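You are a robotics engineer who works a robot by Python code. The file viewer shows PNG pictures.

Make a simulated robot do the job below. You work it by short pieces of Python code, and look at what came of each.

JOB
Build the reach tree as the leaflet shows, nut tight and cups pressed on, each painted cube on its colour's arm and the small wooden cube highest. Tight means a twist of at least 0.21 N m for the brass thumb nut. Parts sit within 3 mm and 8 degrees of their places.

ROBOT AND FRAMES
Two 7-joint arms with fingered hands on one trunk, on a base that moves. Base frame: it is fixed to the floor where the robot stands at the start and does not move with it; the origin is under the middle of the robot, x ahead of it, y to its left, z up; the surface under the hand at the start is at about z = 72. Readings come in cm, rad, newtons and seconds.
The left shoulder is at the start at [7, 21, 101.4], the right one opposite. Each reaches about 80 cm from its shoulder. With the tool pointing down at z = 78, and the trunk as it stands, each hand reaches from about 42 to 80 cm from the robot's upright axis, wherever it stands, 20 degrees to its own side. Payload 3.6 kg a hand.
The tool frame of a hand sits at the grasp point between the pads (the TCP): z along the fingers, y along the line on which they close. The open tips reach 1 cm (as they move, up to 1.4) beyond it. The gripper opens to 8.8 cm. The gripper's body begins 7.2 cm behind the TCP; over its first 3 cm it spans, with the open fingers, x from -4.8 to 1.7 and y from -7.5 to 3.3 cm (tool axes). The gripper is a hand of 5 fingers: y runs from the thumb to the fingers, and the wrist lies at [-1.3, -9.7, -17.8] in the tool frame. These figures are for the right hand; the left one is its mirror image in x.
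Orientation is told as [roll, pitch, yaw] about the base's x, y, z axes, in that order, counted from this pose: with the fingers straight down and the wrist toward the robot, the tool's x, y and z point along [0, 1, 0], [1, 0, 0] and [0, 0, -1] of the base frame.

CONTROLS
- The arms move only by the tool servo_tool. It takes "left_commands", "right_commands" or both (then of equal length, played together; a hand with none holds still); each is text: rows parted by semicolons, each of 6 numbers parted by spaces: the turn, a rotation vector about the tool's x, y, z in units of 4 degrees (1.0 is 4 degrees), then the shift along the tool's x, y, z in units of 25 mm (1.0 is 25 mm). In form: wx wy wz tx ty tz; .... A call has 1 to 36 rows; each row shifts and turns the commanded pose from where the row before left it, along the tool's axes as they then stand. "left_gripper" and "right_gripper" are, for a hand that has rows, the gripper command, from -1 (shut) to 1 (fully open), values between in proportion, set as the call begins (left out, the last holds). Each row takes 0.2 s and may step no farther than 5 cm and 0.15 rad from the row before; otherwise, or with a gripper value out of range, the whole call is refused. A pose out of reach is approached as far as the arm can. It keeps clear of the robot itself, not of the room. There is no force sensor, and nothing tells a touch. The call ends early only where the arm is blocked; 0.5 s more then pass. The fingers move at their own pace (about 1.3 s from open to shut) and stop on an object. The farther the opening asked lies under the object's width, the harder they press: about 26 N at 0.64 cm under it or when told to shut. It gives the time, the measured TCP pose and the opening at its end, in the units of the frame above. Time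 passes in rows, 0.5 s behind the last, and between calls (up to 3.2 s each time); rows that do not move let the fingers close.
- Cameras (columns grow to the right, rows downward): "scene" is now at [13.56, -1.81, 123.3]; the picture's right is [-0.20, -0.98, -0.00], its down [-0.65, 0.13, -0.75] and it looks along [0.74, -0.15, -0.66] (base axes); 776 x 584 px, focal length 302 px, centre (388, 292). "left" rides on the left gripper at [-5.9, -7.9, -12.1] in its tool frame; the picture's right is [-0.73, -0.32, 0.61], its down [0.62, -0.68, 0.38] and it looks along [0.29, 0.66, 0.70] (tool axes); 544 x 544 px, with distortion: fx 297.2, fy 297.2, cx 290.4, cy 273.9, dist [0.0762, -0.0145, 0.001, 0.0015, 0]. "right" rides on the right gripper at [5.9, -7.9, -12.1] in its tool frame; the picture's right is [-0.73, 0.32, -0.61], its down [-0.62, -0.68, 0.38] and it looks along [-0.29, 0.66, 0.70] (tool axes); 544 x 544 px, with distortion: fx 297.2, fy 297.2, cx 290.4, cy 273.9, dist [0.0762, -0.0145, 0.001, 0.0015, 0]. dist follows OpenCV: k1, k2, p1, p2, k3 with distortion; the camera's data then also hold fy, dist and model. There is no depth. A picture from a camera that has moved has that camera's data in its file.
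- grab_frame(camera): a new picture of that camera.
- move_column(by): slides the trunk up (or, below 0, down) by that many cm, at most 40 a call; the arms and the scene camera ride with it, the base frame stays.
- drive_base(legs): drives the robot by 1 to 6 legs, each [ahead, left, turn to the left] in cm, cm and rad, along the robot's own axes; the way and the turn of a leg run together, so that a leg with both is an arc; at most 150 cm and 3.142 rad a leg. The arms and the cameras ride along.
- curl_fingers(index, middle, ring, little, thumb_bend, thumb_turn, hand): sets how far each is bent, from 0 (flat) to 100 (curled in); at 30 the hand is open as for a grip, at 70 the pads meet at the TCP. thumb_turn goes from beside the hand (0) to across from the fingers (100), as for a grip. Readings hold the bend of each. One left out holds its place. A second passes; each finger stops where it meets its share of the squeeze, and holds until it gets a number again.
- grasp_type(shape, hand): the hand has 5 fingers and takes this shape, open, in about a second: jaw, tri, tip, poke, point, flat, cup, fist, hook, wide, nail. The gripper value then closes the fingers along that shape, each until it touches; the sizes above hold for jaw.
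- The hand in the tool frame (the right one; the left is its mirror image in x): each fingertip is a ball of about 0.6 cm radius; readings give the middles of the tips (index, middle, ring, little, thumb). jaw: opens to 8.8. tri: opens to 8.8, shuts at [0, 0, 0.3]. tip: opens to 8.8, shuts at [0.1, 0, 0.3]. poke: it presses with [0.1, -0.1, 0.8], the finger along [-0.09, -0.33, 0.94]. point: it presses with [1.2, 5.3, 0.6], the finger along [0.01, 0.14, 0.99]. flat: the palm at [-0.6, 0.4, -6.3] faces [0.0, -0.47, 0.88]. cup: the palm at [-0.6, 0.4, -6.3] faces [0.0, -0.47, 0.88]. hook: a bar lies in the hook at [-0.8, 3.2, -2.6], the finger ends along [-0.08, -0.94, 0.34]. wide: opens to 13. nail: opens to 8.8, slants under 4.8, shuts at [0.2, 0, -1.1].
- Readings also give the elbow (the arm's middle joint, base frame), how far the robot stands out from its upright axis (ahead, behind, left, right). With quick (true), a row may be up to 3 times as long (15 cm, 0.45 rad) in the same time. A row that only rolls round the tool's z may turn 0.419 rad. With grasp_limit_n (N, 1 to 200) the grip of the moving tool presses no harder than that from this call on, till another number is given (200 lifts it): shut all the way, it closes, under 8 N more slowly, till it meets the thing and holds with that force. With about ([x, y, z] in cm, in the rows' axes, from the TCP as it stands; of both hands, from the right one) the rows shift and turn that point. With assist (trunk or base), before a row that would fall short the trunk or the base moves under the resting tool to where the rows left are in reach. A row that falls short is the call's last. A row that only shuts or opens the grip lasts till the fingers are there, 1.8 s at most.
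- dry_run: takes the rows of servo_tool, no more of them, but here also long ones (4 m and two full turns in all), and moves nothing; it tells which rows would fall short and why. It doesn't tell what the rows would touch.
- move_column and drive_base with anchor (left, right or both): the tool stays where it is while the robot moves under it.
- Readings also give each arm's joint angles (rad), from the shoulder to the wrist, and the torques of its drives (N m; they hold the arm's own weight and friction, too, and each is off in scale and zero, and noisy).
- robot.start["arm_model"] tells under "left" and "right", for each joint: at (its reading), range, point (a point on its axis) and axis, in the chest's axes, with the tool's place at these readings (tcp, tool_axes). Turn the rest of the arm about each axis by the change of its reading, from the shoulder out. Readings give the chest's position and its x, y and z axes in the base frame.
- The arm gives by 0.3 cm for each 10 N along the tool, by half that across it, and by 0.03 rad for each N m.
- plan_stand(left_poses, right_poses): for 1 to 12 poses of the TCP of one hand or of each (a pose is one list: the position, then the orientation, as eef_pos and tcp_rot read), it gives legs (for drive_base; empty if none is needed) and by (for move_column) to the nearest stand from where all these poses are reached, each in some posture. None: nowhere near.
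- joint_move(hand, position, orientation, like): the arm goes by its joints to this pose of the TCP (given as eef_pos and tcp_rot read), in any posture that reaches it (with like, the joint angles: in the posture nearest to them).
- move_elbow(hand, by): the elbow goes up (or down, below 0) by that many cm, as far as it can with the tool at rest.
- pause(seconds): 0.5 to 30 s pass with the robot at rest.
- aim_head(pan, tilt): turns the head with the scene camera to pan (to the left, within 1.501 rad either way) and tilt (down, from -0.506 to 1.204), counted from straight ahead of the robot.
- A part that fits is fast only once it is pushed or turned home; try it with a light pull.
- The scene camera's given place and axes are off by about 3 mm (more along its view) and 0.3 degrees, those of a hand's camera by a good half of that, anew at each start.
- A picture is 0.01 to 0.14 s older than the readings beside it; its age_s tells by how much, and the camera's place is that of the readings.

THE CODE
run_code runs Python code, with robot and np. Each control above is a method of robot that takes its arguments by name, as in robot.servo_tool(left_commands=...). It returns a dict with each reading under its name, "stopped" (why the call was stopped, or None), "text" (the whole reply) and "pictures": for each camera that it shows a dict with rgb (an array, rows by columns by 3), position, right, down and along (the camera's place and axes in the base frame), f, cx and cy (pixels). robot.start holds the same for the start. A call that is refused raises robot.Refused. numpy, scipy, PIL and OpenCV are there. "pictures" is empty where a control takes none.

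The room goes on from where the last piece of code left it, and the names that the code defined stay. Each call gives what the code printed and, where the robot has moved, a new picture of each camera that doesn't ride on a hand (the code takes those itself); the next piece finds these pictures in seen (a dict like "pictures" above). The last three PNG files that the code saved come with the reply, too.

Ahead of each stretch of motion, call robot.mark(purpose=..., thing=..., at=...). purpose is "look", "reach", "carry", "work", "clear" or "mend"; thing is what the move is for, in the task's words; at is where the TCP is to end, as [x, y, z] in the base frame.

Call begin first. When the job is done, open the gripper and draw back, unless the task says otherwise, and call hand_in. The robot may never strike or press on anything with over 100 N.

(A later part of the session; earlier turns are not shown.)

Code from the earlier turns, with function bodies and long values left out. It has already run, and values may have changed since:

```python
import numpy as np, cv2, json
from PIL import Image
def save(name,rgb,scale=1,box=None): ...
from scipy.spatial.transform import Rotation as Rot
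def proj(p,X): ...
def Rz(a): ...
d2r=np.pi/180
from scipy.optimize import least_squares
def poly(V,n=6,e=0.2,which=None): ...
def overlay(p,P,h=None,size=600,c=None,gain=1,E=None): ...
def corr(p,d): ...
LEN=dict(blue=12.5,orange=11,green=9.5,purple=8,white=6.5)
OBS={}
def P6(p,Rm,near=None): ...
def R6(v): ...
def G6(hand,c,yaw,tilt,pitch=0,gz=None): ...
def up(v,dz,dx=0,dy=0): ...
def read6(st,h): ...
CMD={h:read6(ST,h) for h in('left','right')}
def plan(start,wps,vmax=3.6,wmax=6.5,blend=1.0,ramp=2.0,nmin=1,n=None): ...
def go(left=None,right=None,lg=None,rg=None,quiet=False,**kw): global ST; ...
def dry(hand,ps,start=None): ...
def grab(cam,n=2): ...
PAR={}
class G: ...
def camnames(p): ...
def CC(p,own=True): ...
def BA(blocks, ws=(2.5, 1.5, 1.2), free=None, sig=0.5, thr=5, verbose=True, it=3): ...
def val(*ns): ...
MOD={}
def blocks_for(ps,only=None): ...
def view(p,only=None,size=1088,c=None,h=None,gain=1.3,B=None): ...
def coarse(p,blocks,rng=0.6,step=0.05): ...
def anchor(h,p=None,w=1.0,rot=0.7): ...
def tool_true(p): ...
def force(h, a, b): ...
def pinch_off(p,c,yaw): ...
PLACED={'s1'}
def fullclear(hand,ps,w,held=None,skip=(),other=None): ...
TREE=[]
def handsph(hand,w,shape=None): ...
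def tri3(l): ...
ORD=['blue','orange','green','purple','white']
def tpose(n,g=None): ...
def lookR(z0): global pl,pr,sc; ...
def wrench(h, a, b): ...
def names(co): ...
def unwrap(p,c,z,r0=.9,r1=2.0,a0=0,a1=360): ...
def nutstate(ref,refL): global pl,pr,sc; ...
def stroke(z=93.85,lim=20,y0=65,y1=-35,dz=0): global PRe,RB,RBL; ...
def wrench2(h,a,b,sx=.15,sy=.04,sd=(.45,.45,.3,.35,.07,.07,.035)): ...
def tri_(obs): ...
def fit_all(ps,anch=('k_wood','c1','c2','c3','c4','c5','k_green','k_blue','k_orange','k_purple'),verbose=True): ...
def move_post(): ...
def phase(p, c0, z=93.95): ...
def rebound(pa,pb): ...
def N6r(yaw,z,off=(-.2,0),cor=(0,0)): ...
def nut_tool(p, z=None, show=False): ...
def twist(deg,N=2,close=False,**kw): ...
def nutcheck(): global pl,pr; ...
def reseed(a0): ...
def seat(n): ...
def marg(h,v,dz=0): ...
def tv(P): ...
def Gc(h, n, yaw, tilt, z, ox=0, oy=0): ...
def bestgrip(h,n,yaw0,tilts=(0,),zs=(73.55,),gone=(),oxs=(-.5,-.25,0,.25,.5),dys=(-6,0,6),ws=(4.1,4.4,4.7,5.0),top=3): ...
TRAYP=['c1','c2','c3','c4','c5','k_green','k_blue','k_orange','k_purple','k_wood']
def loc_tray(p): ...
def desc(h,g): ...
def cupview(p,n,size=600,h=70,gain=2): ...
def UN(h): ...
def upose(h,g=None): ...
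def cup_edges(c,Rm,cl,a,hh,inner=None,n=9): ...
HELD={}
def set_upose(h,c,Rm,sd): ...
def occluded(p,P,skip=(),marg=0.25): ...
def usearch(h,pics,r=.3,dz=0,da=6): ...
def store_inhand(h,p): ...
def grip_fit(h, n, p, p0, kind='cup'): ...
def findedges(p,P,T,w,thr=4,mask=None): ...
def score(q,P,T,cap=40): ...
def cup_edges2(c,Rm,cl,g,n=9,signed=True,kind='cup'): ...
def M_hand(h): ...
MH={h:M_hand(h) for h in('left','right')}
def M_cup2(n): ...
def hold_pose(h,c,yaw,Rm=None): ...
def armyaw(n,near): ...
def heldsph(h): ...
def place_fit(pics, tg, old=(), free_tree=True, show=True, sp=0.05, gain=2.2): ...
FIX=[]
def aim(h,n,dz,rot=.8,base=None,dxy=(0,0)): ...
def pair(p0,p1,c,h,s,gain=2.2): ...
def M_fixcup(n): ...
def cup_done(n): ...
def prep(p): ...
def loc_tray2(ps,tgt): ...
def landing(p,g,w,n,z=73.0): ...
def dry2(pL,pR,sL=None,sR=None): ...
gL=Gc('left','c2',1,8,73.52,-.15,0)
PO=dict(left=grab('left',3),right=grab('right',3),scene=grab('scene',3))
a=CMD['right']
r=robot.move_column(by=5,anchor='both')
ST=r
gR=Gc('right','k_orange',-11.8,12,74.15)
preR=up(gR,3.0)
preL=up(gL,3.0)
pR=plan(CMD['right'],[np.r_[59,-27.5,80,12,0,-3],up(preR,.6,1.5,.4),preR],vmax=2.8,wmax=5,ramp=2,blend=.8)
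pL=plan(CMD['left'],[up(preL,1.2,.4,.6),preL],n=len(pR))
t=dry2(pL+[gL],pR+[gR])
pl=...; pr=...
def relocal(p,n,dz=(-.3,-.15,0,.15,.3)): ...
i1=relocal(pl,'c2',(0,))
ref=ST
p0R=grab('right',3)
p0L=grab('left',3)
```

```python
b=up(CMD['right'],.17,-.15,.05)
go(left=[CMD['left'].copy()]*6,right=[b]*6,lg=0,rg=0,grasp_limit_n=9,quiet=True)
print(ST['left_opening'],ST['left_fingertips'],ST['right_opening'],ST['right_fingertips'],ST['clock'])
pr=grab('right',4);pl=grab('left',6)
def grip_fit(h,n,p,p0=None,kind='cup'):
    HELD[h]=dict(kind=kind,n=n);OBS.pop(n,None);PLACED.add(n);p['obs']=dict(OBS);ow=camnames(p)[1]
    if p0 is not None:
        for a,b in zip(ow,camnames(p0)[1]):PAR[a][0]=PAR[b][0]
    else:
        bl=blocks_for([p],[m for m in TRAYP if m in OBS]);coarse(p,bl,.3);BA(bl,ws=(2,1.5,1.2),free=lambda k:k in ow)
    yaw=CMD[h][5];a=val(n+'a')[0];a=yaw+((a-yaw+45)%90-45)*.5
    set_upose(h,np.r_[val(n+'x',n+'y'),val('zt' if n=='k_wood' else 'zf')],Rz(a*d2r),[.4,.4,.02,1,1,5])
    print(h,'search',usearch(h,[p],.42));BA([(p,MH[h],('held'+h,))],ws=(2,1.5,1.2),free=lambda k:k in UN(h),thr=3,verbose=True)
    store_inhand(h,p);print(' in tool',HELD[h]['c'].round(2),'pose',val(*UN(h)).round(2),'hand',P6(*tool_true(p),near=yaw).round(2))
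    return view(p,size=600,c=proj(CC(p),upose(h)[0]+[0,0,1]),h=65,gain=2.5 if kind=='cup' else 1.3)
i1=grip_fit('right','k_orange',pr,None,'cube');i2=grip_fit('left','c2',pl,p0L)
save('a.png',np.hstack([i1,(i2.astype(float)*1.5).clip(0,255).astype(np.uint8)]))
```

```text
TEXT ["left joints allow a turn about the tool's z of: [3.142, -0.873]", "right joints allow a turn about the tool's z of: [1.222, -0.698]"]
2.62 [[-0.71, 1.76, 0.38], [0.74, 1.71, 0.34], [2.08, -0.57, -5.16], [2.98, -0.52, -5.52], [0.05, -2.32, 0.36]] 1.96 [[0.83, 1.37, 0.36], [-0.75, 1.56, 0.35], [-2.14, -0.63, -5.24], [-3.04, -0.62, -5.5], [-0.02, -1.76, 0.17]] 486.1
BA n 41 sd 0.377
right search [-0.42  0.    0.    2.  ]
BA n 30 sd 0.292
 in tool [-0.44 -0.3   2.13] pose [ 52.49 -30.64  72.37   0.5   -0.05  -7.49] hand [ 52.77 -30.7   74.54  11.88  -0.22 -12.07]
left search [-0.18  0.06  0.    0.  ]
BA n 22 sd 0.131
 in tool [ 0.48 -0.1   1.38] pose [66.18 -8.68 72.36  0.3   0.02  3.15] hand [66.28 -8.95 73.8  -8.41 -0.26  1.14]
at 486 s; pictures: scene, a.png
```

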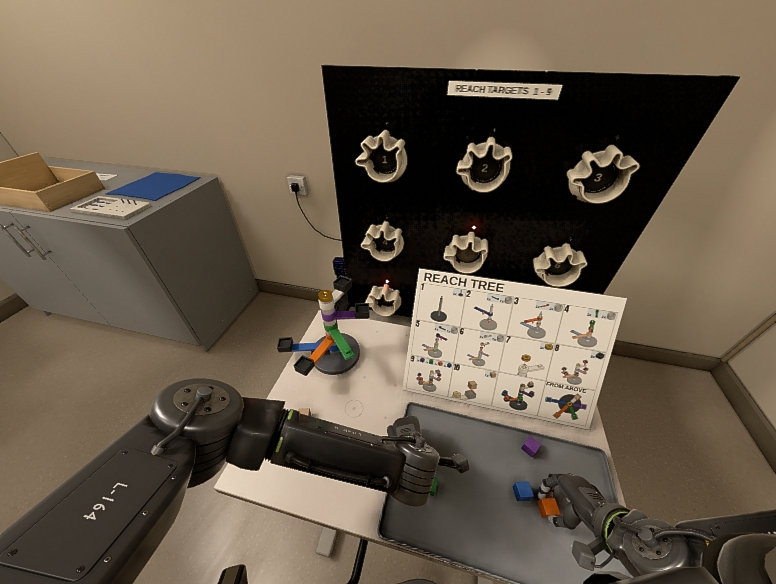

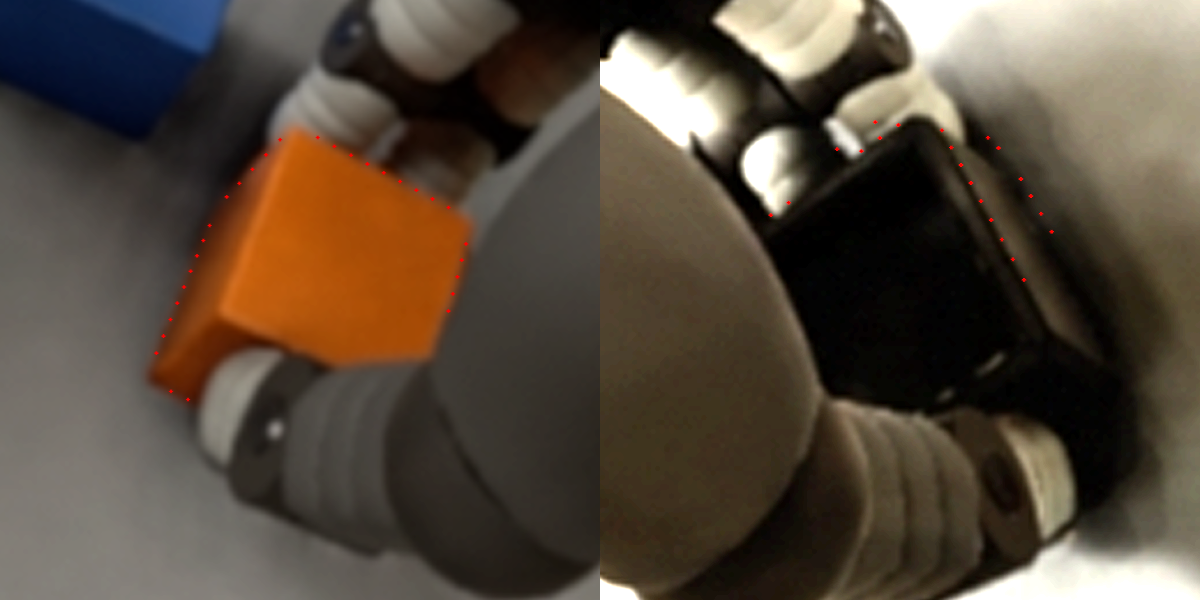

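```python
HELD['left']['c']=np.array([.66,-.28,1.36]);HELD['left']['R']=tool_true(pl)[1].T@Rz(2*d2r)
anchor('left',pl)
tL=hold_pose('left',seat('green')+[0,0,1.7],armyaw('green',24));aL=CMD['left'];print(tL.round(2))
wL=[up(aL,3.6),np.r_[73,-4,85,-8,0,9],up(tL,3.0,-3,-1.5),up(tL,1.2),tL]
pL=plan(aL,wL,vmax=2.8,ramp=2.5,blend=.8)
print(len(pL),fullclear('left',pL[1:],2.8,heldsph('left')));t=dry('left',pL+[up(tL,-2.5)]);print(t,[marg('left',v) for v in pL])
if 'every row' in t:
    robot.mark(purpose='carry',thing='last cup',at=tL[:3].tolist())
    go(left=pL);pl=grab('left',4);sc=grab('scene',4);pr=grab('right',3)
    save('b.png',np.hstack([pr['rgb'],pl['rgb']]))
    for p in PO.values():
        prep(p);bl=blocks_for([p],['stand']+TREE+FIX);coarse(p,bl,.4);ow=camnames(p)[1];BA(bl,ws=(2,1.5),free=lambda k:k in ow,verbose=False)
    place_fit(dict(left=pl,scene=sc),dict(left='green'),list(PO.values()),sp=.1)
    print(val('px','py').round(2),[(n,val(*[n+k for k in 'XYZAPQ']).round(2).tolist()) for n in ORD])
```

```text
anchor left [ 0.   -0.1  -0.04 -0.43 -0.25  0.11]
[85.06  3.21 86.81 -8.41 -0.26 22.76]
14 [(1.0, 'green_stud', 'held', 12), (1.59, 'rim2', 'held', 0), (1.64, 'green_bar', 'held', 12), (2.26, 'table', 'held', 0), (3.08, 'k_green', 'thumb', 0)]
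every row is in reach [0.21, 0.21, 0.21, 0.24, 0.26, 0.29, 0.3, 0.31, 0.32, 0.34, 0.33, 0.35, 0.35, 0.35]
TEXT ["left joints allow a turn about the tool's z of: [2.618, -1.222]"]
left at [85.11  3.19 86.7  -8.31 -0.29 22.46] err [ 0.05 -0.02 -0.11  0.1  -0.03 -0.3 ] open 2.55 
   q [1.58, 0.173, -1.997, 1.517, 0.876, -1.183, 2.009] elbow [63.61, 27.71, 116.16]
stopped None t 489.5 chest [28.02, 1.23, 117.03]
BA n 1298 sd 0.292
left green off (radial,tang,up) [-0.13  0.15  1.54] world [ 0.18 -0.09  1.54] yaw -0.0 tilt [ 2.3 -0.2] inhand [ 0.67 -0.24  1.37] chg [0.01 0.04 0.01] se [0.05 0.04 0.07 0.47 0.81 0.46] 
    tool-cmd [ 0.13 -0.07 -0.08  0.15 -0.21 -0.34]
[93.35  7.35] [('blue', [0.03, 0.04, 75.47, 85.83, -0.03, -0.02]), ('orange', [-0.0, 0.01, 79.22, 145.18, -0.64, 1.19]), ('green', [-0.01, 0.0, 83.08, 203.45, 0.26, 0.31]), ('purple', [-0.03, 0.02, 86.84, 264.65, 0.5, -0.13]), ('white', [0.01, -0.01, 90.61, 322.85, 0.12, -0.38])]
at 489 s; pictures: scene, b.png, a.png
```

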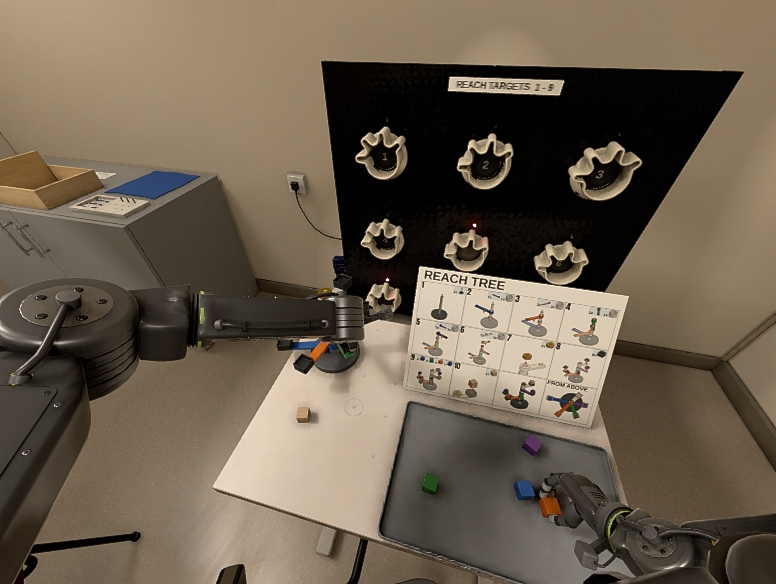

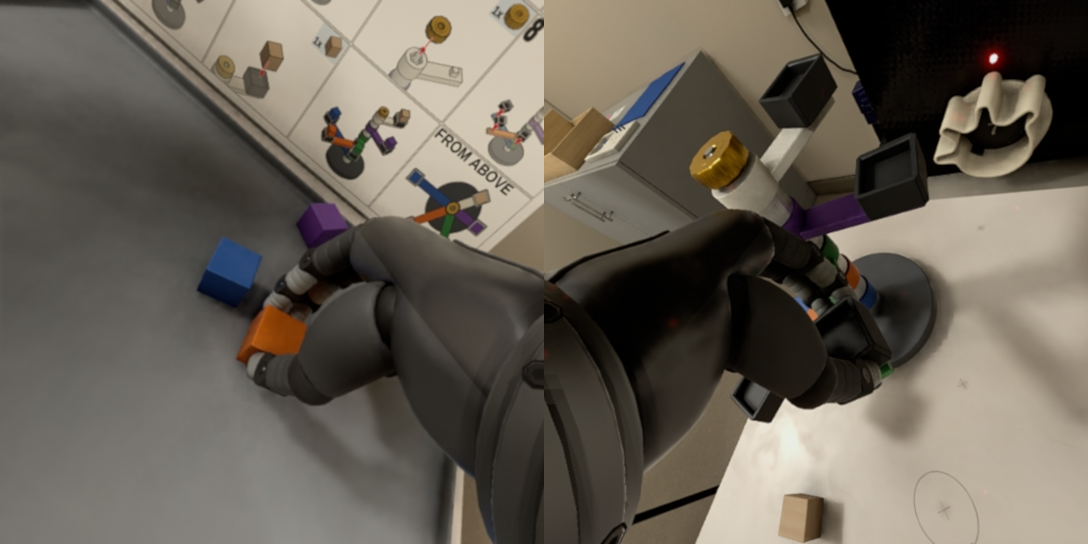

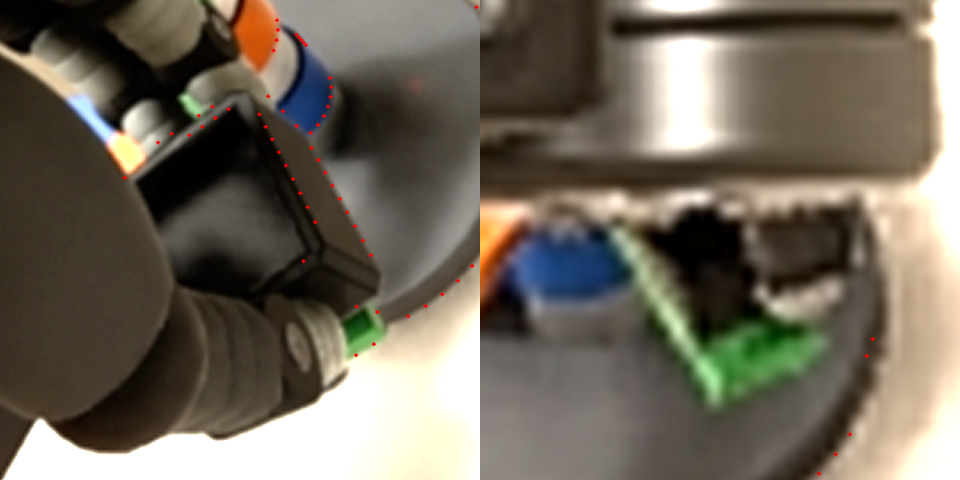

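```python
q=CC(pl);P_=np.r_[MH['left'](G(),pl)[0],MOD['Tgreen'][0](G(),pl)[0]]
save('a.png',np.hstack([overlay(q,P_,size=700,c=(310,340),h=52,gain=3),view(pl,size=700,c=(300,215),h=180,gain=1.4)]))
print(val(*camnames(pl)[1]).round(2),ST['left_fingertips'])
```

```text
[ 0.08 -0.01  0.07 -0.06  0.01 -0.14] [[-0.71, 1.76, 0.38], [0.71, 1.61, 0.25], [2.11, -0.42, -5.53], [3.13, -0.45, -5.88], [0.1, -2.45, 0.37]]
at 489 s; pictures: a.png
```

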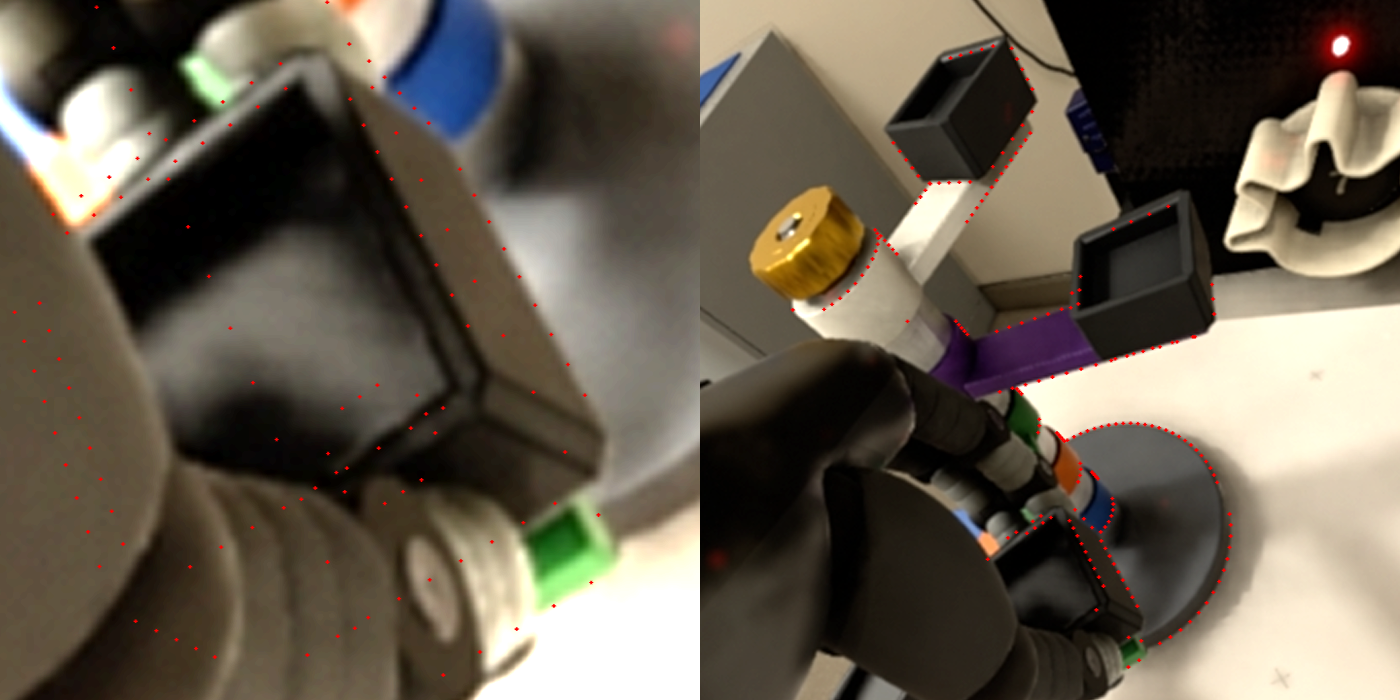

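```python
def manual_fit(h,p,pts,org,scl,sz=.08):
    # pts: list of (segment in the cup frame, picture points)
    q=CC(p);t,Rt=tool_true(p);c0=t+Rt@HELD[h]['c0'];R0_=Rt@HELD[h]['R0']
    def f(y):
        c=c0+y[:3];Rm=Rot.from_rotvec(y[3:]*d2r).as_matrix()@R0_;r=[]
        for (a,b),us in pts:
            u=proj(q,np.array([c+Rm@a,c+Rm@b]));d=u[1]-u[0];n=np.array([-d[1],d[0]])/np.linalg.norm(d)
            r+=list(((np.array(us)+.5)/scl-.5+org-u[0])@n/.4)
        return np.r_[r,y/[.3,.3,sz,1.5,1.5,2]]
    s=least_squares(f,np.zeros(6));c=c0+s.x[:3];Rm=Rot.from_rotvec(s.x[3:]*d2r).as_matrix()@R0_;set_upose(h,c,Rm,[.05,.05,.05,1,1,1]);store_inhand(h,p)
    print('res',(s.fun[:-6]*.4).round(1),'se',np.sqrt(np.diag(np.linalg.inv(s.jac.T@s.jac))).round(2),'inhand',HELD[h]['c'].round(2),'pose',val(*UN(h)).round(2))
HELD['left']['c0']=np.array([.66,-.28,1.36]);HELD['left']['R0']=R6(gL).T@Rz(1.5*d2r)
A_=1.705;B_r=1.58
pts=[(([-1.5,-A_,0],[1.5,-A_,0]),[(445,150),(520,287),(590,413)]),
 (([-A_,-1.5,0],[-A_,1.5,0]),[(585,488),(532,520)]),
 (([-1.5,-B_r,1.8],[1.5,-B_r,1.8]),[(352,150),(418,275),(465,372)]),
 (([-B_r,-1.5,1.8],[-B_r,1.5,1.8]),[(440,420),(385,457)]),
 (([B_r,-1.5,1.8],[B_r,1.5,1.8]),[(110,214),(200,146),(285,80)]),
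 (([-1.6,-1.6,0],[-1.6,-1.6,1.8]),[(500,407),(585,452)])]
manual_fit('left',pl,pts,np.array([258,288]),700/104)
c,Rm=upose('left');print('off',(c-seat('green')).round(2))
sq=lambda a,z:[c+Rm@np.array([sx*a,sy*a,z]) for sx,sy in((1,-1),(1,1),(-1,1),(-1,-1))]
P_=np.r_[poly(sq(1.58,1.8),12,.03)[0],poly(sq(1.705,0),12,.07,which=[2,3])[0]]
cg,Rg=tpose('green');Pg=poly([cg+Rg@[9.5+1.37,sy*1.075,z] for sy,z in((-1,0),(1,0),(1,.69),(-1,.69))],6,.03)[0]
save('a.png',overlay(CC(pl),np.r_[P_,Pg],size=800,c=(310,340),h=52,gain=3))
```

```text
res [ 0.1  0.1  0.3 -0.2  0.4 -0.3  0.1 -0.2 -0.   0.2 -0.  -0.3 -0.3 -0.2  0.2] se [0.03 0.03 0.05 0.44 0.48 0.37] inhand [ 0.69 -0.33  1.44] pose [84.71  3.45 85.21 -4.69 -1.07 23.63]
off [ 0.09 -0.12  1.46]
at 489 s; pictures: a.png
```

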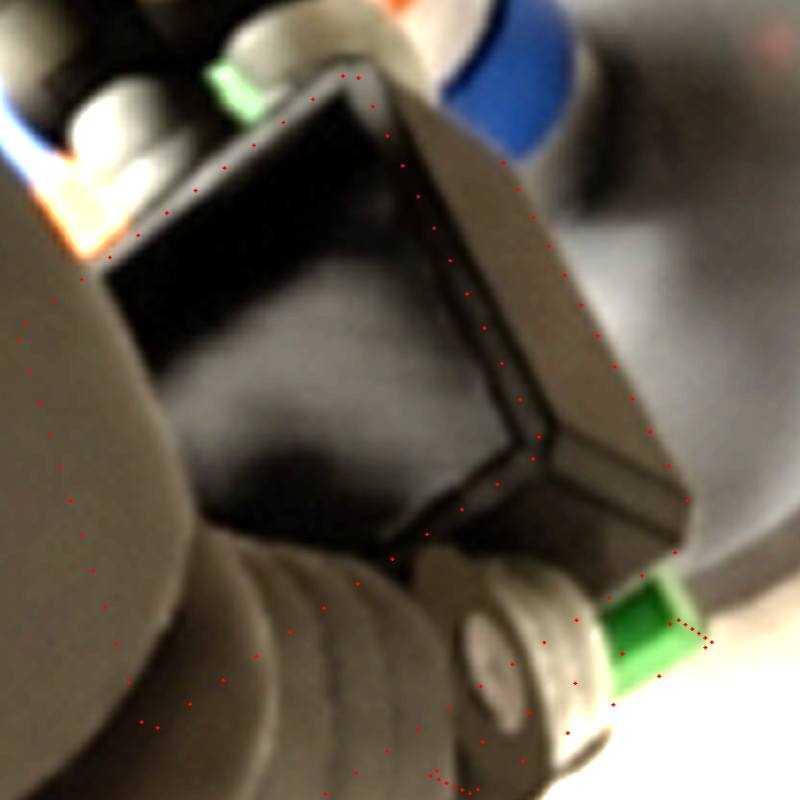

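```python
tL=aim('left','green',.88,.85,dxy=(-.02,.03));print((tL-CMD['left']).round(2));PG0=pl
go(left=plan(CMD['left'],[tL],n=3),quiet=True);REF=ST
pl=grab('left',5);sc=grab('scene',3)
def loc_held(h,p,n,show=True):
    prep(p);t,Rt=tool_true(p);c=t+Rt@HELD[h]['c'];Rm=Rt@HELD[h]['R'];s=(1.7,1.7,.9) if HELD[h]['kind']=='cup' else (1.22,)*3
    p['obs']['held'+h]=('b',c+Rm@[0,0,s[2]],Rm,np.array(s))
    bl=blocks_for([p],['stand']+TREE+FIX+[k for k in TRAYP if k in OBS]);coarse(p,bl,.3);ow=camnames(p)[1];BA(bl,ws=(2,1.5,1.2),free=lambda k:k in ow)
    t,Rt=tool_true(p);c=t+Rt@HELD[h]['c'];Rm=Rt@HELD[h]['R'];set_upose(h,c,Rm,[.05]*3+[1]*3);a=val(n+'A')[0]
    print('off',(c-seat(n)).round(2),'tilt',val(*UN(h)[3:5]).round(1),'yaw',round((val(UN(h)[5])[0]-a+45)%90-45,1),'tool-cmd',(P6(t,Rt,CMD[h][5])-CMD[h]).round(2))
    sq=lambda a,z:[c+Rm@np.array([sx*a,sy*a,z]) for sx,sy in((1,-1),(1,1),(-1,1),(-1,-1))]
    P_=np.r_[poly(sq(1.58,1.8),12,.03)[0],poly(sq(1.705,0),12,.07,which=[2,3])[0]]
    cg,Rg=tpose(n);Pg=poly([cg+Rg@[LEN[n]+1.37,sy*1.075,z] for sy,z in((-1,0),(1,0),(1,.69),(-1,.69))],6,.03)[0]
    if show:save('a.png',np.hstack([overlay(CC(p),np.r_[P_,Pg],size=700,c=(310,340),h=52,gain=3),view(p,size=700,c=(300,215),h=180,gain=1.4)]))
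loc_held('left',pl,'green')
```

```text
[-0.09  0.03 -0.61  4.03 -0.7  -0.19]
TEXT ["left joints allow a turn about the tool's z of: [1.047, -1.047]"]
BA n 191 sd 0.321
off [-0.02 -0.01  0.97] tilt [-0.9 -0.1] yaw 0.2 tool-cmd [ 0.13 -0.1   0.01  0.05 -0.03 -0.13]
at 491 s; pictures: scene, a.png
```

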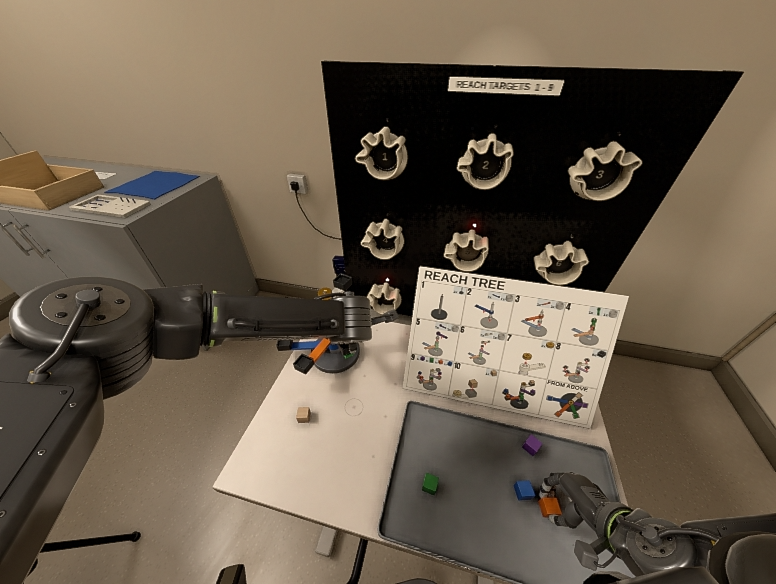

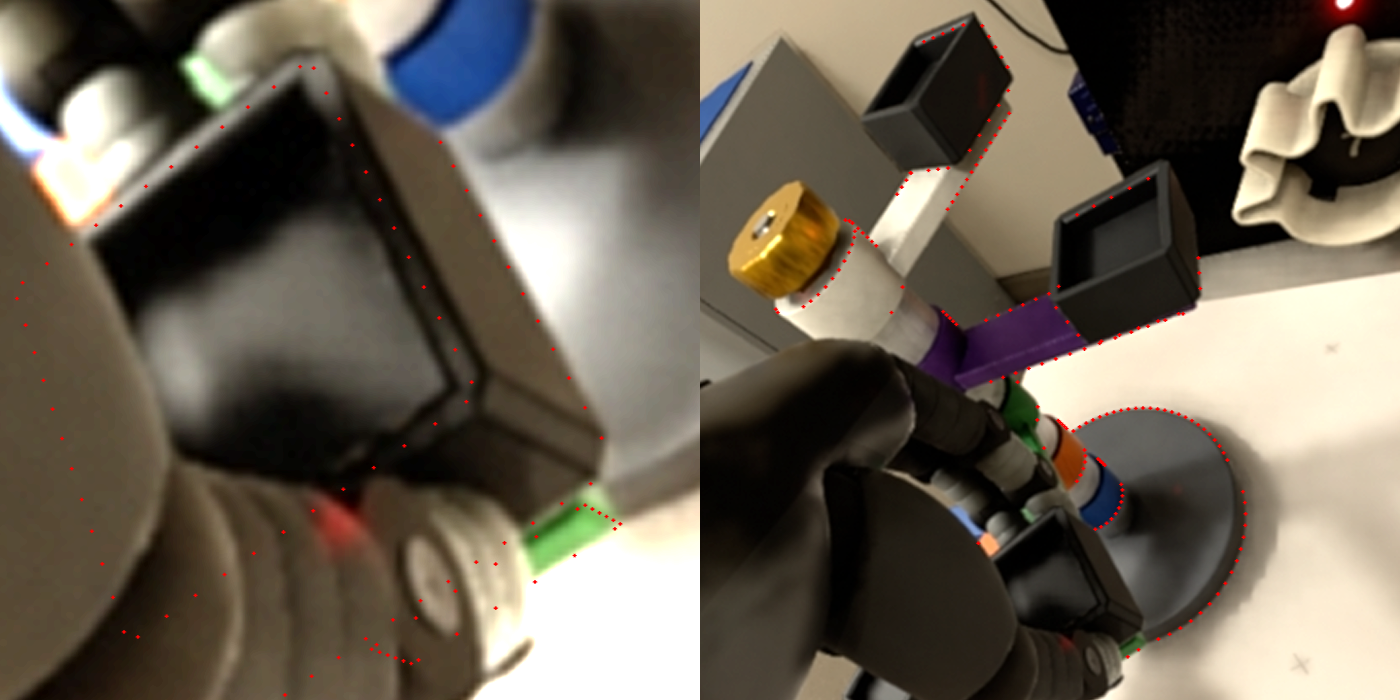

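```python
robot.mark(purpose='work',thing='last cup (press on the stud)',at=up(CMD['left'],-1.6)[:3].tolist())
a=CMD['left'].copy()
go(left=[up(a,-.25,0,.02),up(a,-.52,0,.02),up(a,-.76,0,.02)],quiet=True)
fl=force('left',REF,ST);print(fl,ST['left_opening'])
if fl[2]<2.5:
    a=CMD['left'].copy();go(left=[up(a,-.35),up(a,-.68),up(a,-.92)],quiet=True);print(force('left',REF,ST),ST['left_opening'],ST['left_fingertips'])
pl=grab('left',5);sc=grab('scene',3);loc_held('left',pl,'green')
```

```text
TEXT ["left joints allow a turn about the tool's z of: [1.222, -1.047]"]
[-0.6  0.7  0.6] 2.55
TEXT ["left joints allow a turn about the tool's z of: [1.222, -1.047]"]
[-0.4  1.  12.1] 2.6 [[-0.67, 1.61, 0.32], [0.69, 1.64, 0.33], [2.11, -0.42, -5.53], [3.13, -0.45, -5.88], [0.1, -2.45, 0.37]]
BA n 192 sd 0.394
off [-0.03  0.06 -0.17] tilt [-0.7 -0.3] yaw 0.4 tool-cmd [ 0.11 -0.05  0.55  0.11 -0.3  -0.01]
at 492 s; pictures: scene, a.png
```

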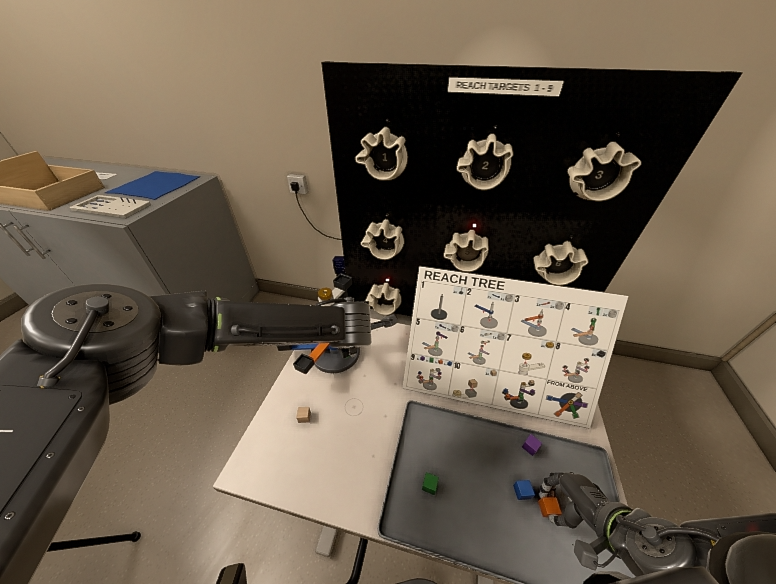

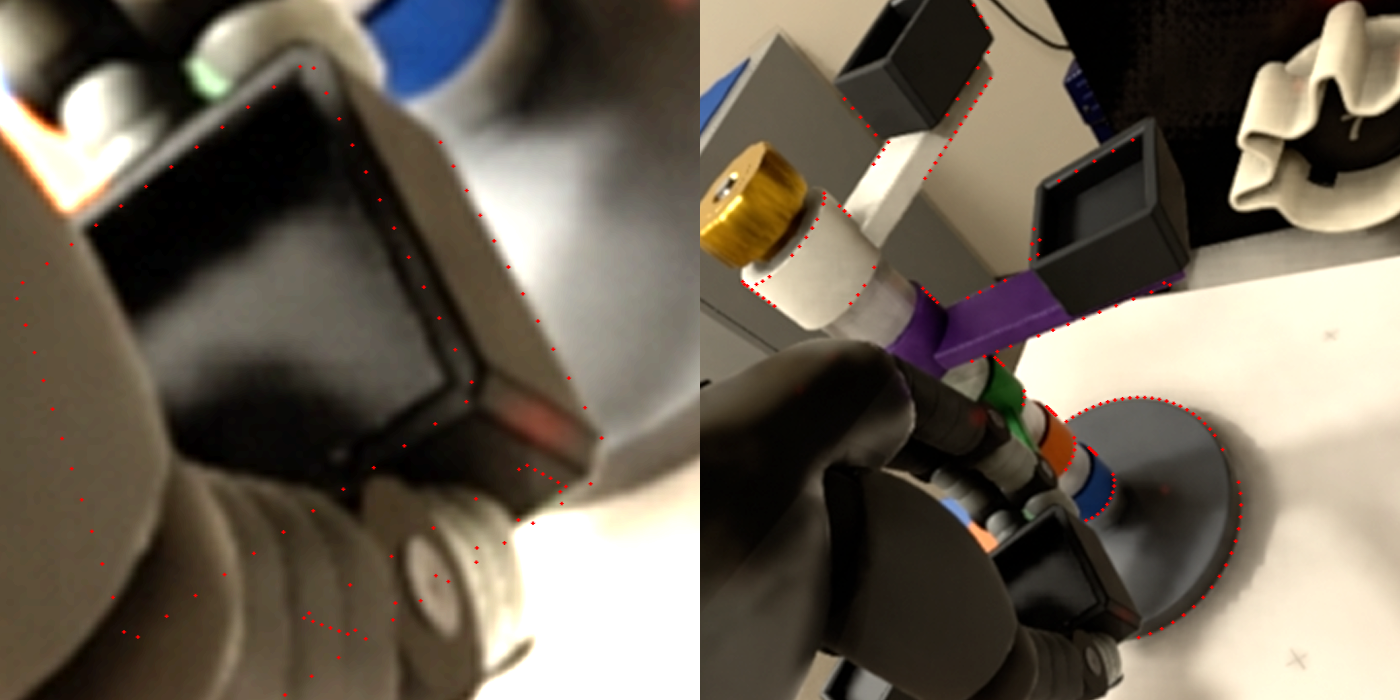

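```python
P13=pl;a=CMD['left'].copy();go(left=[up(a,.5),up(a,.97)],quiet=True);print(force('left',REF,ST),ST['left_opening'])
pl=grab('left',5);sc=grab('scene',3);loc_held('left',pl,'green',show=False)
save('a.png',pair(P13,pl,(325,320),55,6,2.5))
```

```text
TEXT ["left joints allow a turn about the tool's z of: [1.047, -1.047]"]
[-0.1  1.2 -5.1] 2.56
BA n 185 sd 0.241
off [ 0.02  0.1  -0.01] tilt [-0.7 -0. ] yaw 0.2 tool-cmd [ 0.16 -0.02 -0.26  0.19 -0.06 -0.16]
at 493 s; pictures: scene, a.png
```

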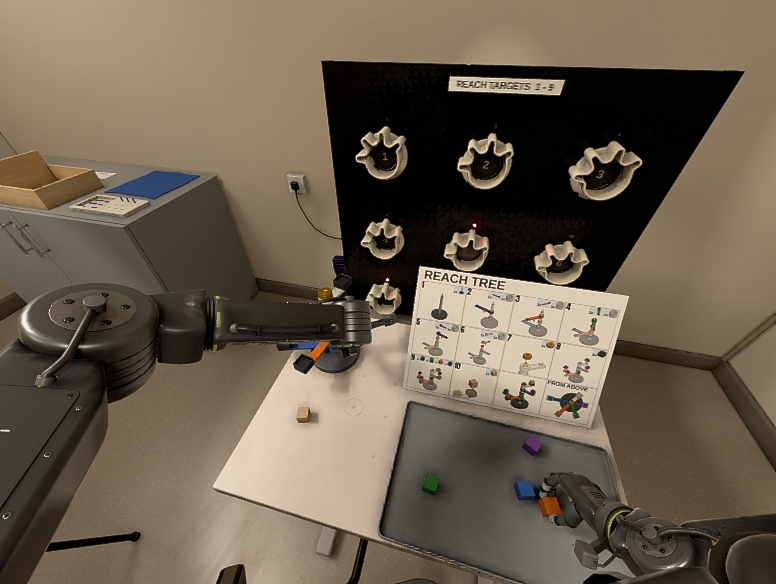

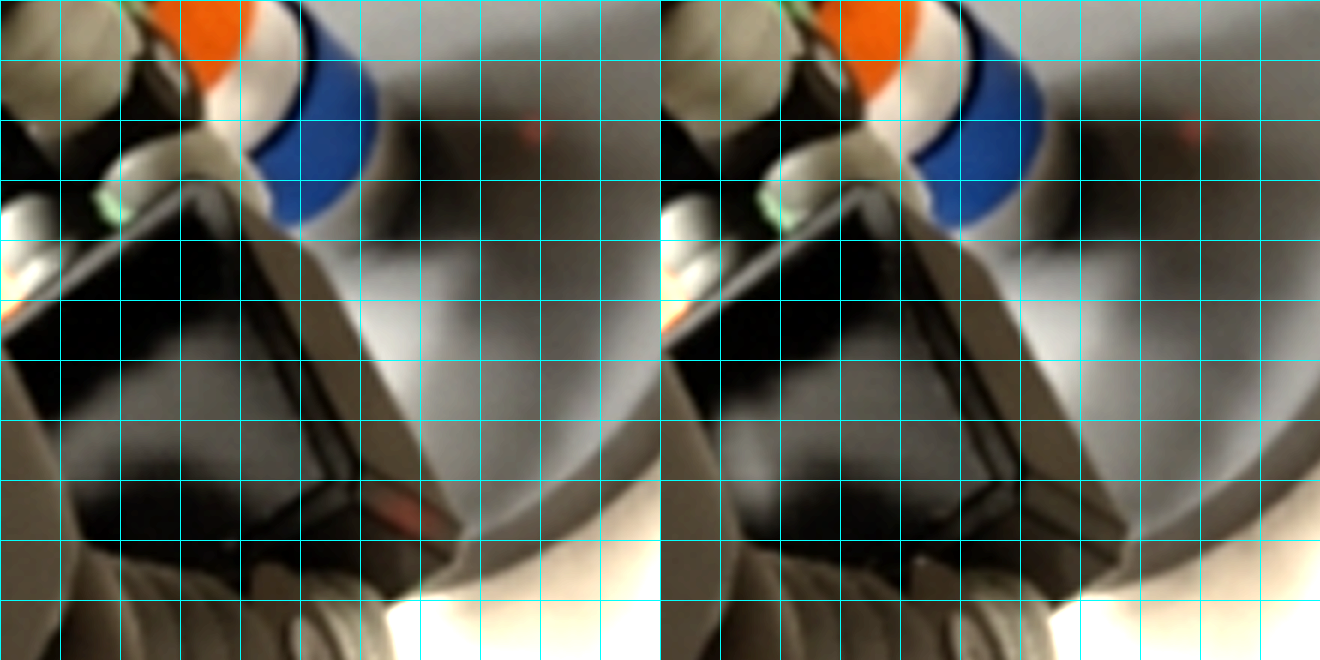

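```python
cup_done('green');PD=.85
def floor_(n):return seat(n)+[0,0,1.8-PD]
pr=grab('right',4);pr['obs']=dict(OBS)
bl=blocks_for([pr],[m for m in TRAYP if m in OBS]);coarse(pr,bl,.3);ow=camnames(pr)[1];BA(bl,ws=(2,1.5,1.2),free=lambda k:k in ow)
t_,Rt=tool_true(pr);set_upose('right',t_+Rt@HELD['right']['c'],Rt@HELD['right']['R'],[.15,.15,.03,1.5,1.5,3]);BA([(pr,MH['right'],('heldright',))],ws=(2,1.5,1.2),free=lambda k:k in UN('right'),thr=3)
store_inhand('right',pr);print(HELD['right']['c'].round(2),val(*UN('right')).round(2),ST['right_opening'],ST['right_fingertips']);save('a.png',view(pr,size=500,c=(270,340),h=60))
anchor('right',pr)
print([(t,marg('left',Gc('left','k_green',-28,t,74.25))) for t in(0,5,10)])
gL=Gc('left','k_green',-28,4,74.25);preL=up(gL,3.0);aL=up(CMD['left'],-.26);aR=CMD['right']
tR=hold_pose('right',seat('orange')+[0,0,1.8+1.0],armyaw('orange',55));print(tR.round(2))
wL=[up(aL,3.4),np.r_[76,3,89.5,-4,0,8],np.r_[63.5,-5,82,-4,0,-20],up(preL,1),preL]
wR=[up(aR,3.8),np.r_[62,-24,83,12,0,4],np.r_[74,-9,91,12,0,28],np.r_[80,6,92,12,0,45],up(tR,2.6,-1,-2),up(tR,1.1),tR]
pL=plan(aL,wL,vmax=3.2,ramp=2.5,blend=.8);pR=[aR.copy()]*5+plan(aR,wR,vmax=3.0,wmax=6,ramp=2.5,blend=.8);print(len(pL),len(pR));pL+=[pL[-1]]*(len(pR)-len(pL))
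print(fullclear('left',pL,4.9,other=pR),fullclear('right',pR[6:],2.0,heldsph('right'),other=pL[6:]),sep='\n')
print(dry2([aL]+pL+[gL],[aR]+pR+[up(tR,-2)]),[marg('right',v) for v in pR[4:]],[marg('left',v) for v in pL[:16]])
def handgap(pL,pR):
    out=[]
    for a,b in zip(pL,pR):
        oa,_=handsph('left',4);ob,_=handsph('right',3);Pa=a[:3]+oa[:,:3]@R6(a).T;Pb=b[:3]+ob[:,:3]@R6(b).T
        out.append(round(float((np.linalg.norm(Pa[:,None]-Pb[None],axis=2)-oa[:,3:]-ob[:,3]).min()),1))
    return out
print(handgap(pL,pR))
```

```text
BA n 41 sd 0.391
BA n 26 sd 0.244
[-0.41 -0.32  2.12] [ 52.56 -30.6   72.32   0.9   -0.15  -8.37] 1.82 [[0.83, 1.37, 0.36], [-0.75, 1.56, 0.35], [-2.04, -0.34, -5.51], [-3.1, -0.55, -5.87], [0.06, -1.81, 0.32]]
anchor right [ 0.13 -0.03 -0.09 -0.12 -0.2  -0.25]
[(0, 0.2), (5, 0.28), (10, 0.33)]
[84.53 13.89 85.01 10.95 -0.25 51.49]
15 30
[(0.63, 'cup_green', 'thumb', 0), (0.76, 'green_bar', 'nail', 0), (2.04, 'green_stud', 'thumb', 0), (2.23, 'k_green', 'nail', 14), (2.39, 'purple_bar', 'index', 0)]
[(0.75, 'k_blue', 'held', 0), (1.09, 'cup_orange', 'held', 23), (2.1, 'orange_stud', 'held', 23), (2.27, 'table', 'held', 0), (2.72, 'orange_bar', 'held', 23)]
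every row is in reach [0.21, 0.19, 0.15, 0.09, 0.06, 0.05, 0.05, 0.06, 0.07, 0.08, 0.11, 0.15, 0.2, 0.26, 0.33, 0.4, 0.47, 0.55, 0.64, 0.74, 0.75, 0.76, 0.73, 0.65, 0.6, 0.59] [0.33, 0.32, 0.33, 0.33, 0.33, 0.32, 0.32, 0.31, 0.3, 0.3, 0.3, 0.29, 0.26, 0.25, 0.25, 0.25]
[35.3, 35.5, 35.3, 33.4, 31.2, 28.5, 25.1, 21.1, 17.0, 13.2, 10.3, 8.2, 7.8, 6.7, 5.7, 5.8, 6.9, 8.3, 9.3, 10.2, 10.9, 11.9, 13.1, 14.5, 15.8, 17.1, 18.4, 19.5, 20.2, 20.3]
at 493 s; pictures: scene, a.png
```

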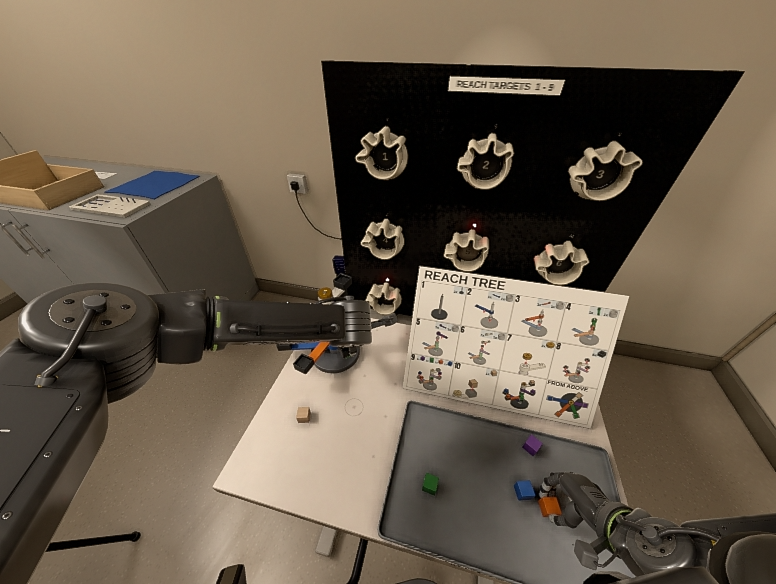

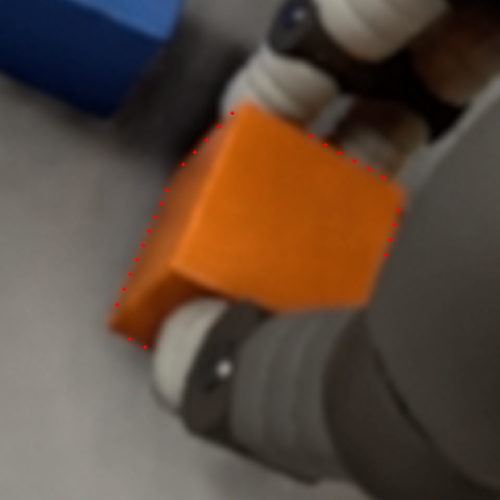

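```python
wR=[up(aR,3.4,.4,0),np.r_[62,-28,79.8,12,0,0],np.r_[70,-18,85,12,0,16],np.r_[77,-5,92,12,0,33],np.r_[81,6.5,92,12,0,45],up(tR,2.6,-1,-2),up(tR,1.1),tR]
pL=plan(aL,wL,vmax=3.2,ramp=2.5,blend=.8);pR=[aR.copy()]*3+plan(aR,wR,vmax=3.0,wmax=6,ramp=2.5,blend=.8);pL+=[pL[-1]]*(len(pR)-len(pL))
print(len(pR),fullclear('right',pR[4:],2.0,heldsph('right'),other=pL[4:]),min(handgap(pL,pR)),[marg('right',v) for v in pR[2:16]]);t=dry2([aL]+pL+[gL],[aR]+pR+[up(tR,-2)]);print(t)
if 'every row' in t and min(handgap(pL,pR))>4.5:
    robot.mark(purpose='clear',thing='last cup',at=up(aL,3.4)[:3].tolist())
    go(left=[aL]*4,lg=4.9,quiet=True);print(ST['left_opening'],ST['left_bend']);PO=dict(left=grab('left',4),scene=grab('scene',3))
    if ST['left_opening']>3.9:
        robot.mark(purpose='carry',thing='orange cube',at=tR[:3].tolist())
        go(left=pL,right=pR);print(ST['right_opening'],ST['right_fingertips'])
        pr=grab('right',4);pl=grab('left',3);sc=grab('scene',3)
        save('b.png',np.hstack([pr['rgb'],pl['rgb']]))
```

```text
28 [(0.7, 'k_blue', 'held', 0), (1.09, 'cup_orange', 'held', 23), (2.1, 'orange_stud', 'held', 23), (2.13, 'table', 'held', 0), (2.72, 'orange_bar', 'held', 23)] 7.1 [0.21, 0.2, 0.15, 0.12, 0.13, 0.16, 0.18, 0.18, 0.19, 0.2, 0.23, 0.25, 0.28, 0.32]
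every row is in reach
TEXT ["left joints allow a turn about the tool's z of: [1.222, -1.047]"]
5.1 [47.0, 47.0, 96.0, 98.0, 46.0, 100.0]
TEXT ["left joints allow a turn about the tool's z of: [2.967, -0.698]", "right joints allow a turn about the tool's z of: [1.745, -0.698]"]
left at [ 59.12 -10.01  77.46  -3.95   0.06 -27.96] err [ 0.15  0.2  -0.09  0.05  0.06  0.04] open 5.1 
   q [1.272, -0.033, -2.117, 1.939, 0.382, -1.248, 1.852] elbow [62.44, 21.38, 106.81]
right at [84.33 14.01 85.   11.12 -0.11 51.68] err [-0.2   0.12 -0.01  0.17  0.13  0.19] open 1.86 
   q [1.286, 0.195, -1.609, 1.18, 1.41, -0.71, 0.204] elbow [65.39, -20.26, 108.61]
stopped None t 500.8 chest [28.13, 1.41, 117.09]
1.86 [[0.83, 1.37, 0.36], [-0.67, 1.5, 0.24], [-2.04, -0.34, -5.51], [-3.1, -0.55, -5.87], [-0.02, -1.82, 0.2]]
at 501 s; pictures: scene, b.png
```

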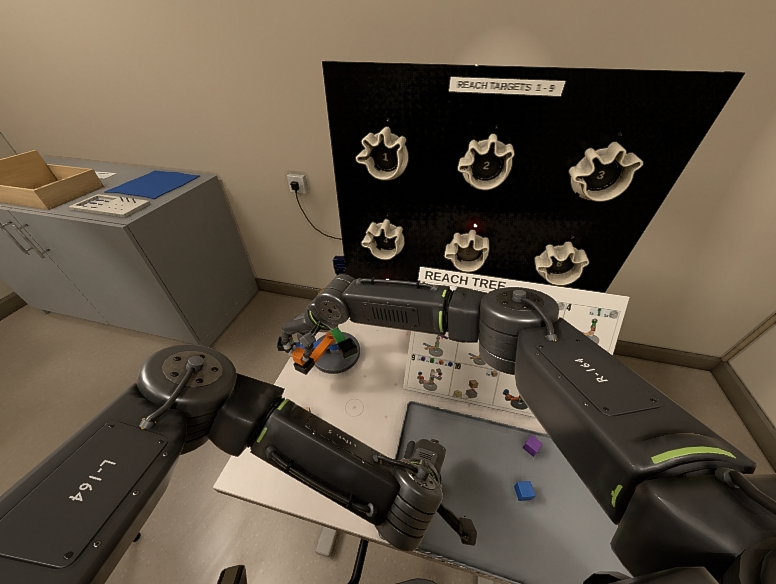

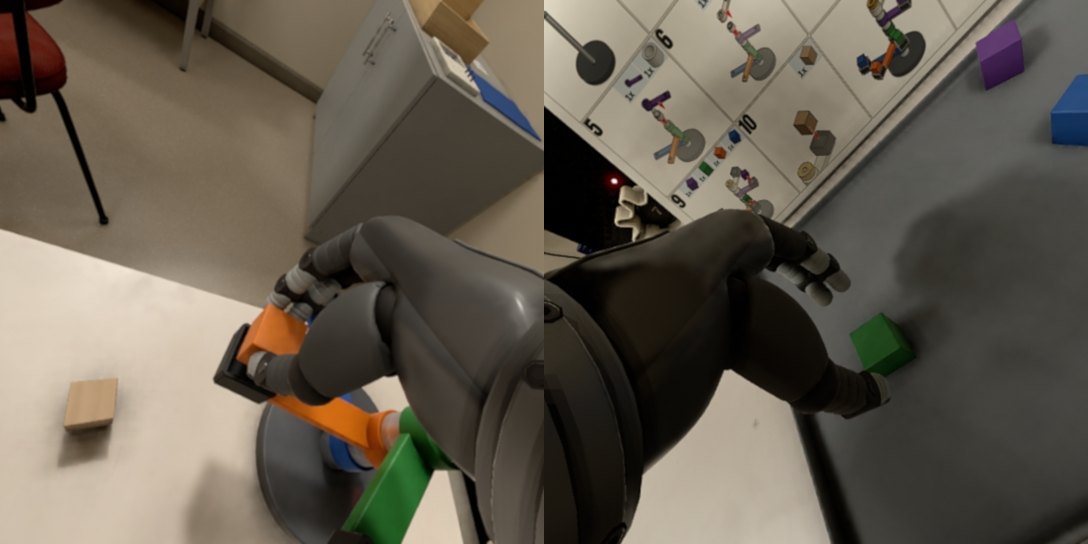

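```python
for p in PO.values():
    prep(p);bl=blocks_for([p],['stand']+TREE+FIX);coarse(p,bl,.4);ow=camnames(p)[1];BA(bl,ws=(2,1.5),free=lambda k:k in ow,verbose=False)
loc_tray2([pl],dict(left='k_green'));iL=np.array(Image.open('a.png'))
place_fit(dict(right=pr,scene=sc),dict(right='orange'),list(PO.values()),sp=.07,gain=1.4)
print(val('px','py').round(2),[(n,val(*[n+k for k in 'XYZAPQ']).round(2).tolist()) for n in ORD]);save('b.png',iL)
```

```text
BA n 60 sd 0.397
left true-cmd [ 0.04  0.14 -0.02  0.1   0.11  0.03] part in pinch frame [ 0.03 -0.14 -3.73] own [ 0.   -0.09  0.08 -0.    0.01 -0.06]
BA n 773 sd 0.28
right orange off (radial,tang,up) [ 0.23 -0.21  2.83] world [-0.07  0.3   2.83] yaw -0.4 tilt [ 0.5 -0.3] inhand [-0.42 -0.28  2.11] chg [-0.    0.04 -0.01] se [0.04 0.04 0.05 0.81 0.71 0.71] 
    tool-cmd [-0.14  0.25  0.04  0.1   0.02  0.3 ]
[93.32  7.33] [('blue', [0.02, 0.03, 75.45, 84.75, 0.97, 0.26]), ('orange', [-0.01, 0.01, 79.26, 145.2, -0.57, 0.92]), ('green', [-0.01, 0.02, 83.03, 203.5, -0.53, 0.62]), ('purple', [0.02, 0.03, 86.89, 264.35, 0.21, 0.7]), ('white', [0.01, -0.01, 90.72, 322.97, 0.55, 0.07])]
at 501 s; pictures: a.png, b.png
```

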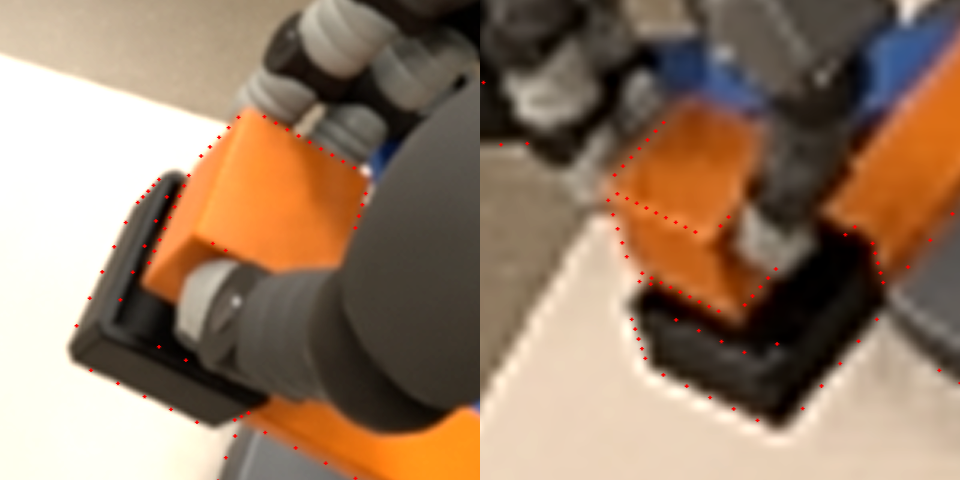

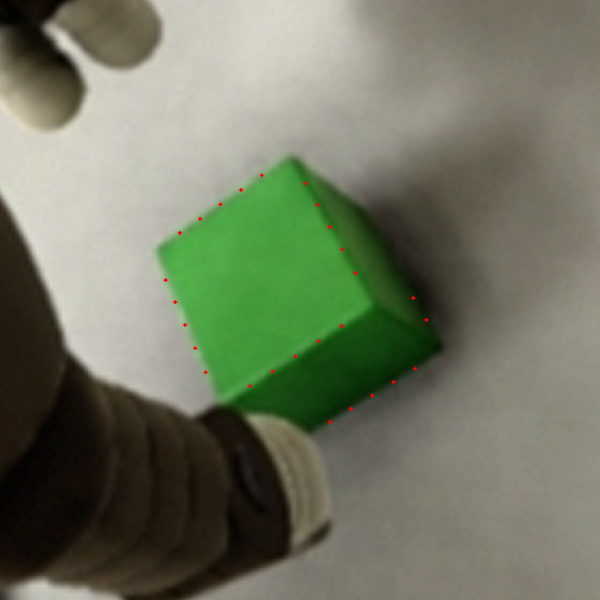

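```python
tR=aim('right','orange',2.05,.8);anchor('left',pl);ref=ST
go(left=desc('left',gL),right=plan(CMD['right'],[tR],n=4),lg=4.1,quiet=True);REF=ST
pr=grab('right',4);p0L=grab('left',3);sc=grab('scene',3)
loc_tray2([p0L],dict(left='k_green'));iL=np.array(Image.open('a.png'));save('b.png',iL)
place_fit(dict(right=pr,scene=sc),dict(right='orange'),free_tree=False,gain=1.4);print(ST['left_opening'],ST['right_opening'])
```

```text
anchor left [ 0.07  0.16 -0.04  0.08  0.09  0.03]
TEXT ["left joints allow a turn about the tool's z of: [2.269, -0.698]", "right joints allow a turn about the tool's z of: [1.745, -0.698]"]
BA n 42 sd 0.214
left true-cmd [-0.11 -0.12  0.05  0.08  0.1   0.07] part in pinch frame [ 0.04  0.16 -0.8 ] own [-0.05  0.02 -0.06  0.03  0.02  0.06]
BA n 361 sd 0.245
right orange off (radial,tang,up) [ 0.04 -0.05  1.95] world [-0.    0.06  1.95] yaw 0.1 tilt [-0.2 -0.4] inhand [-0.42 -0.29  2.1 ] chg [-0.   -0.01 -0.01] se [0.03 0.03 0.04 0.7  0.68 0.68] 
    tool-cmd [-0.15  0.32 -0.06 -0.1  -0.01  0.36]
4.12 1.86
at 502 s; pictures: scene, b.png, a.png
```

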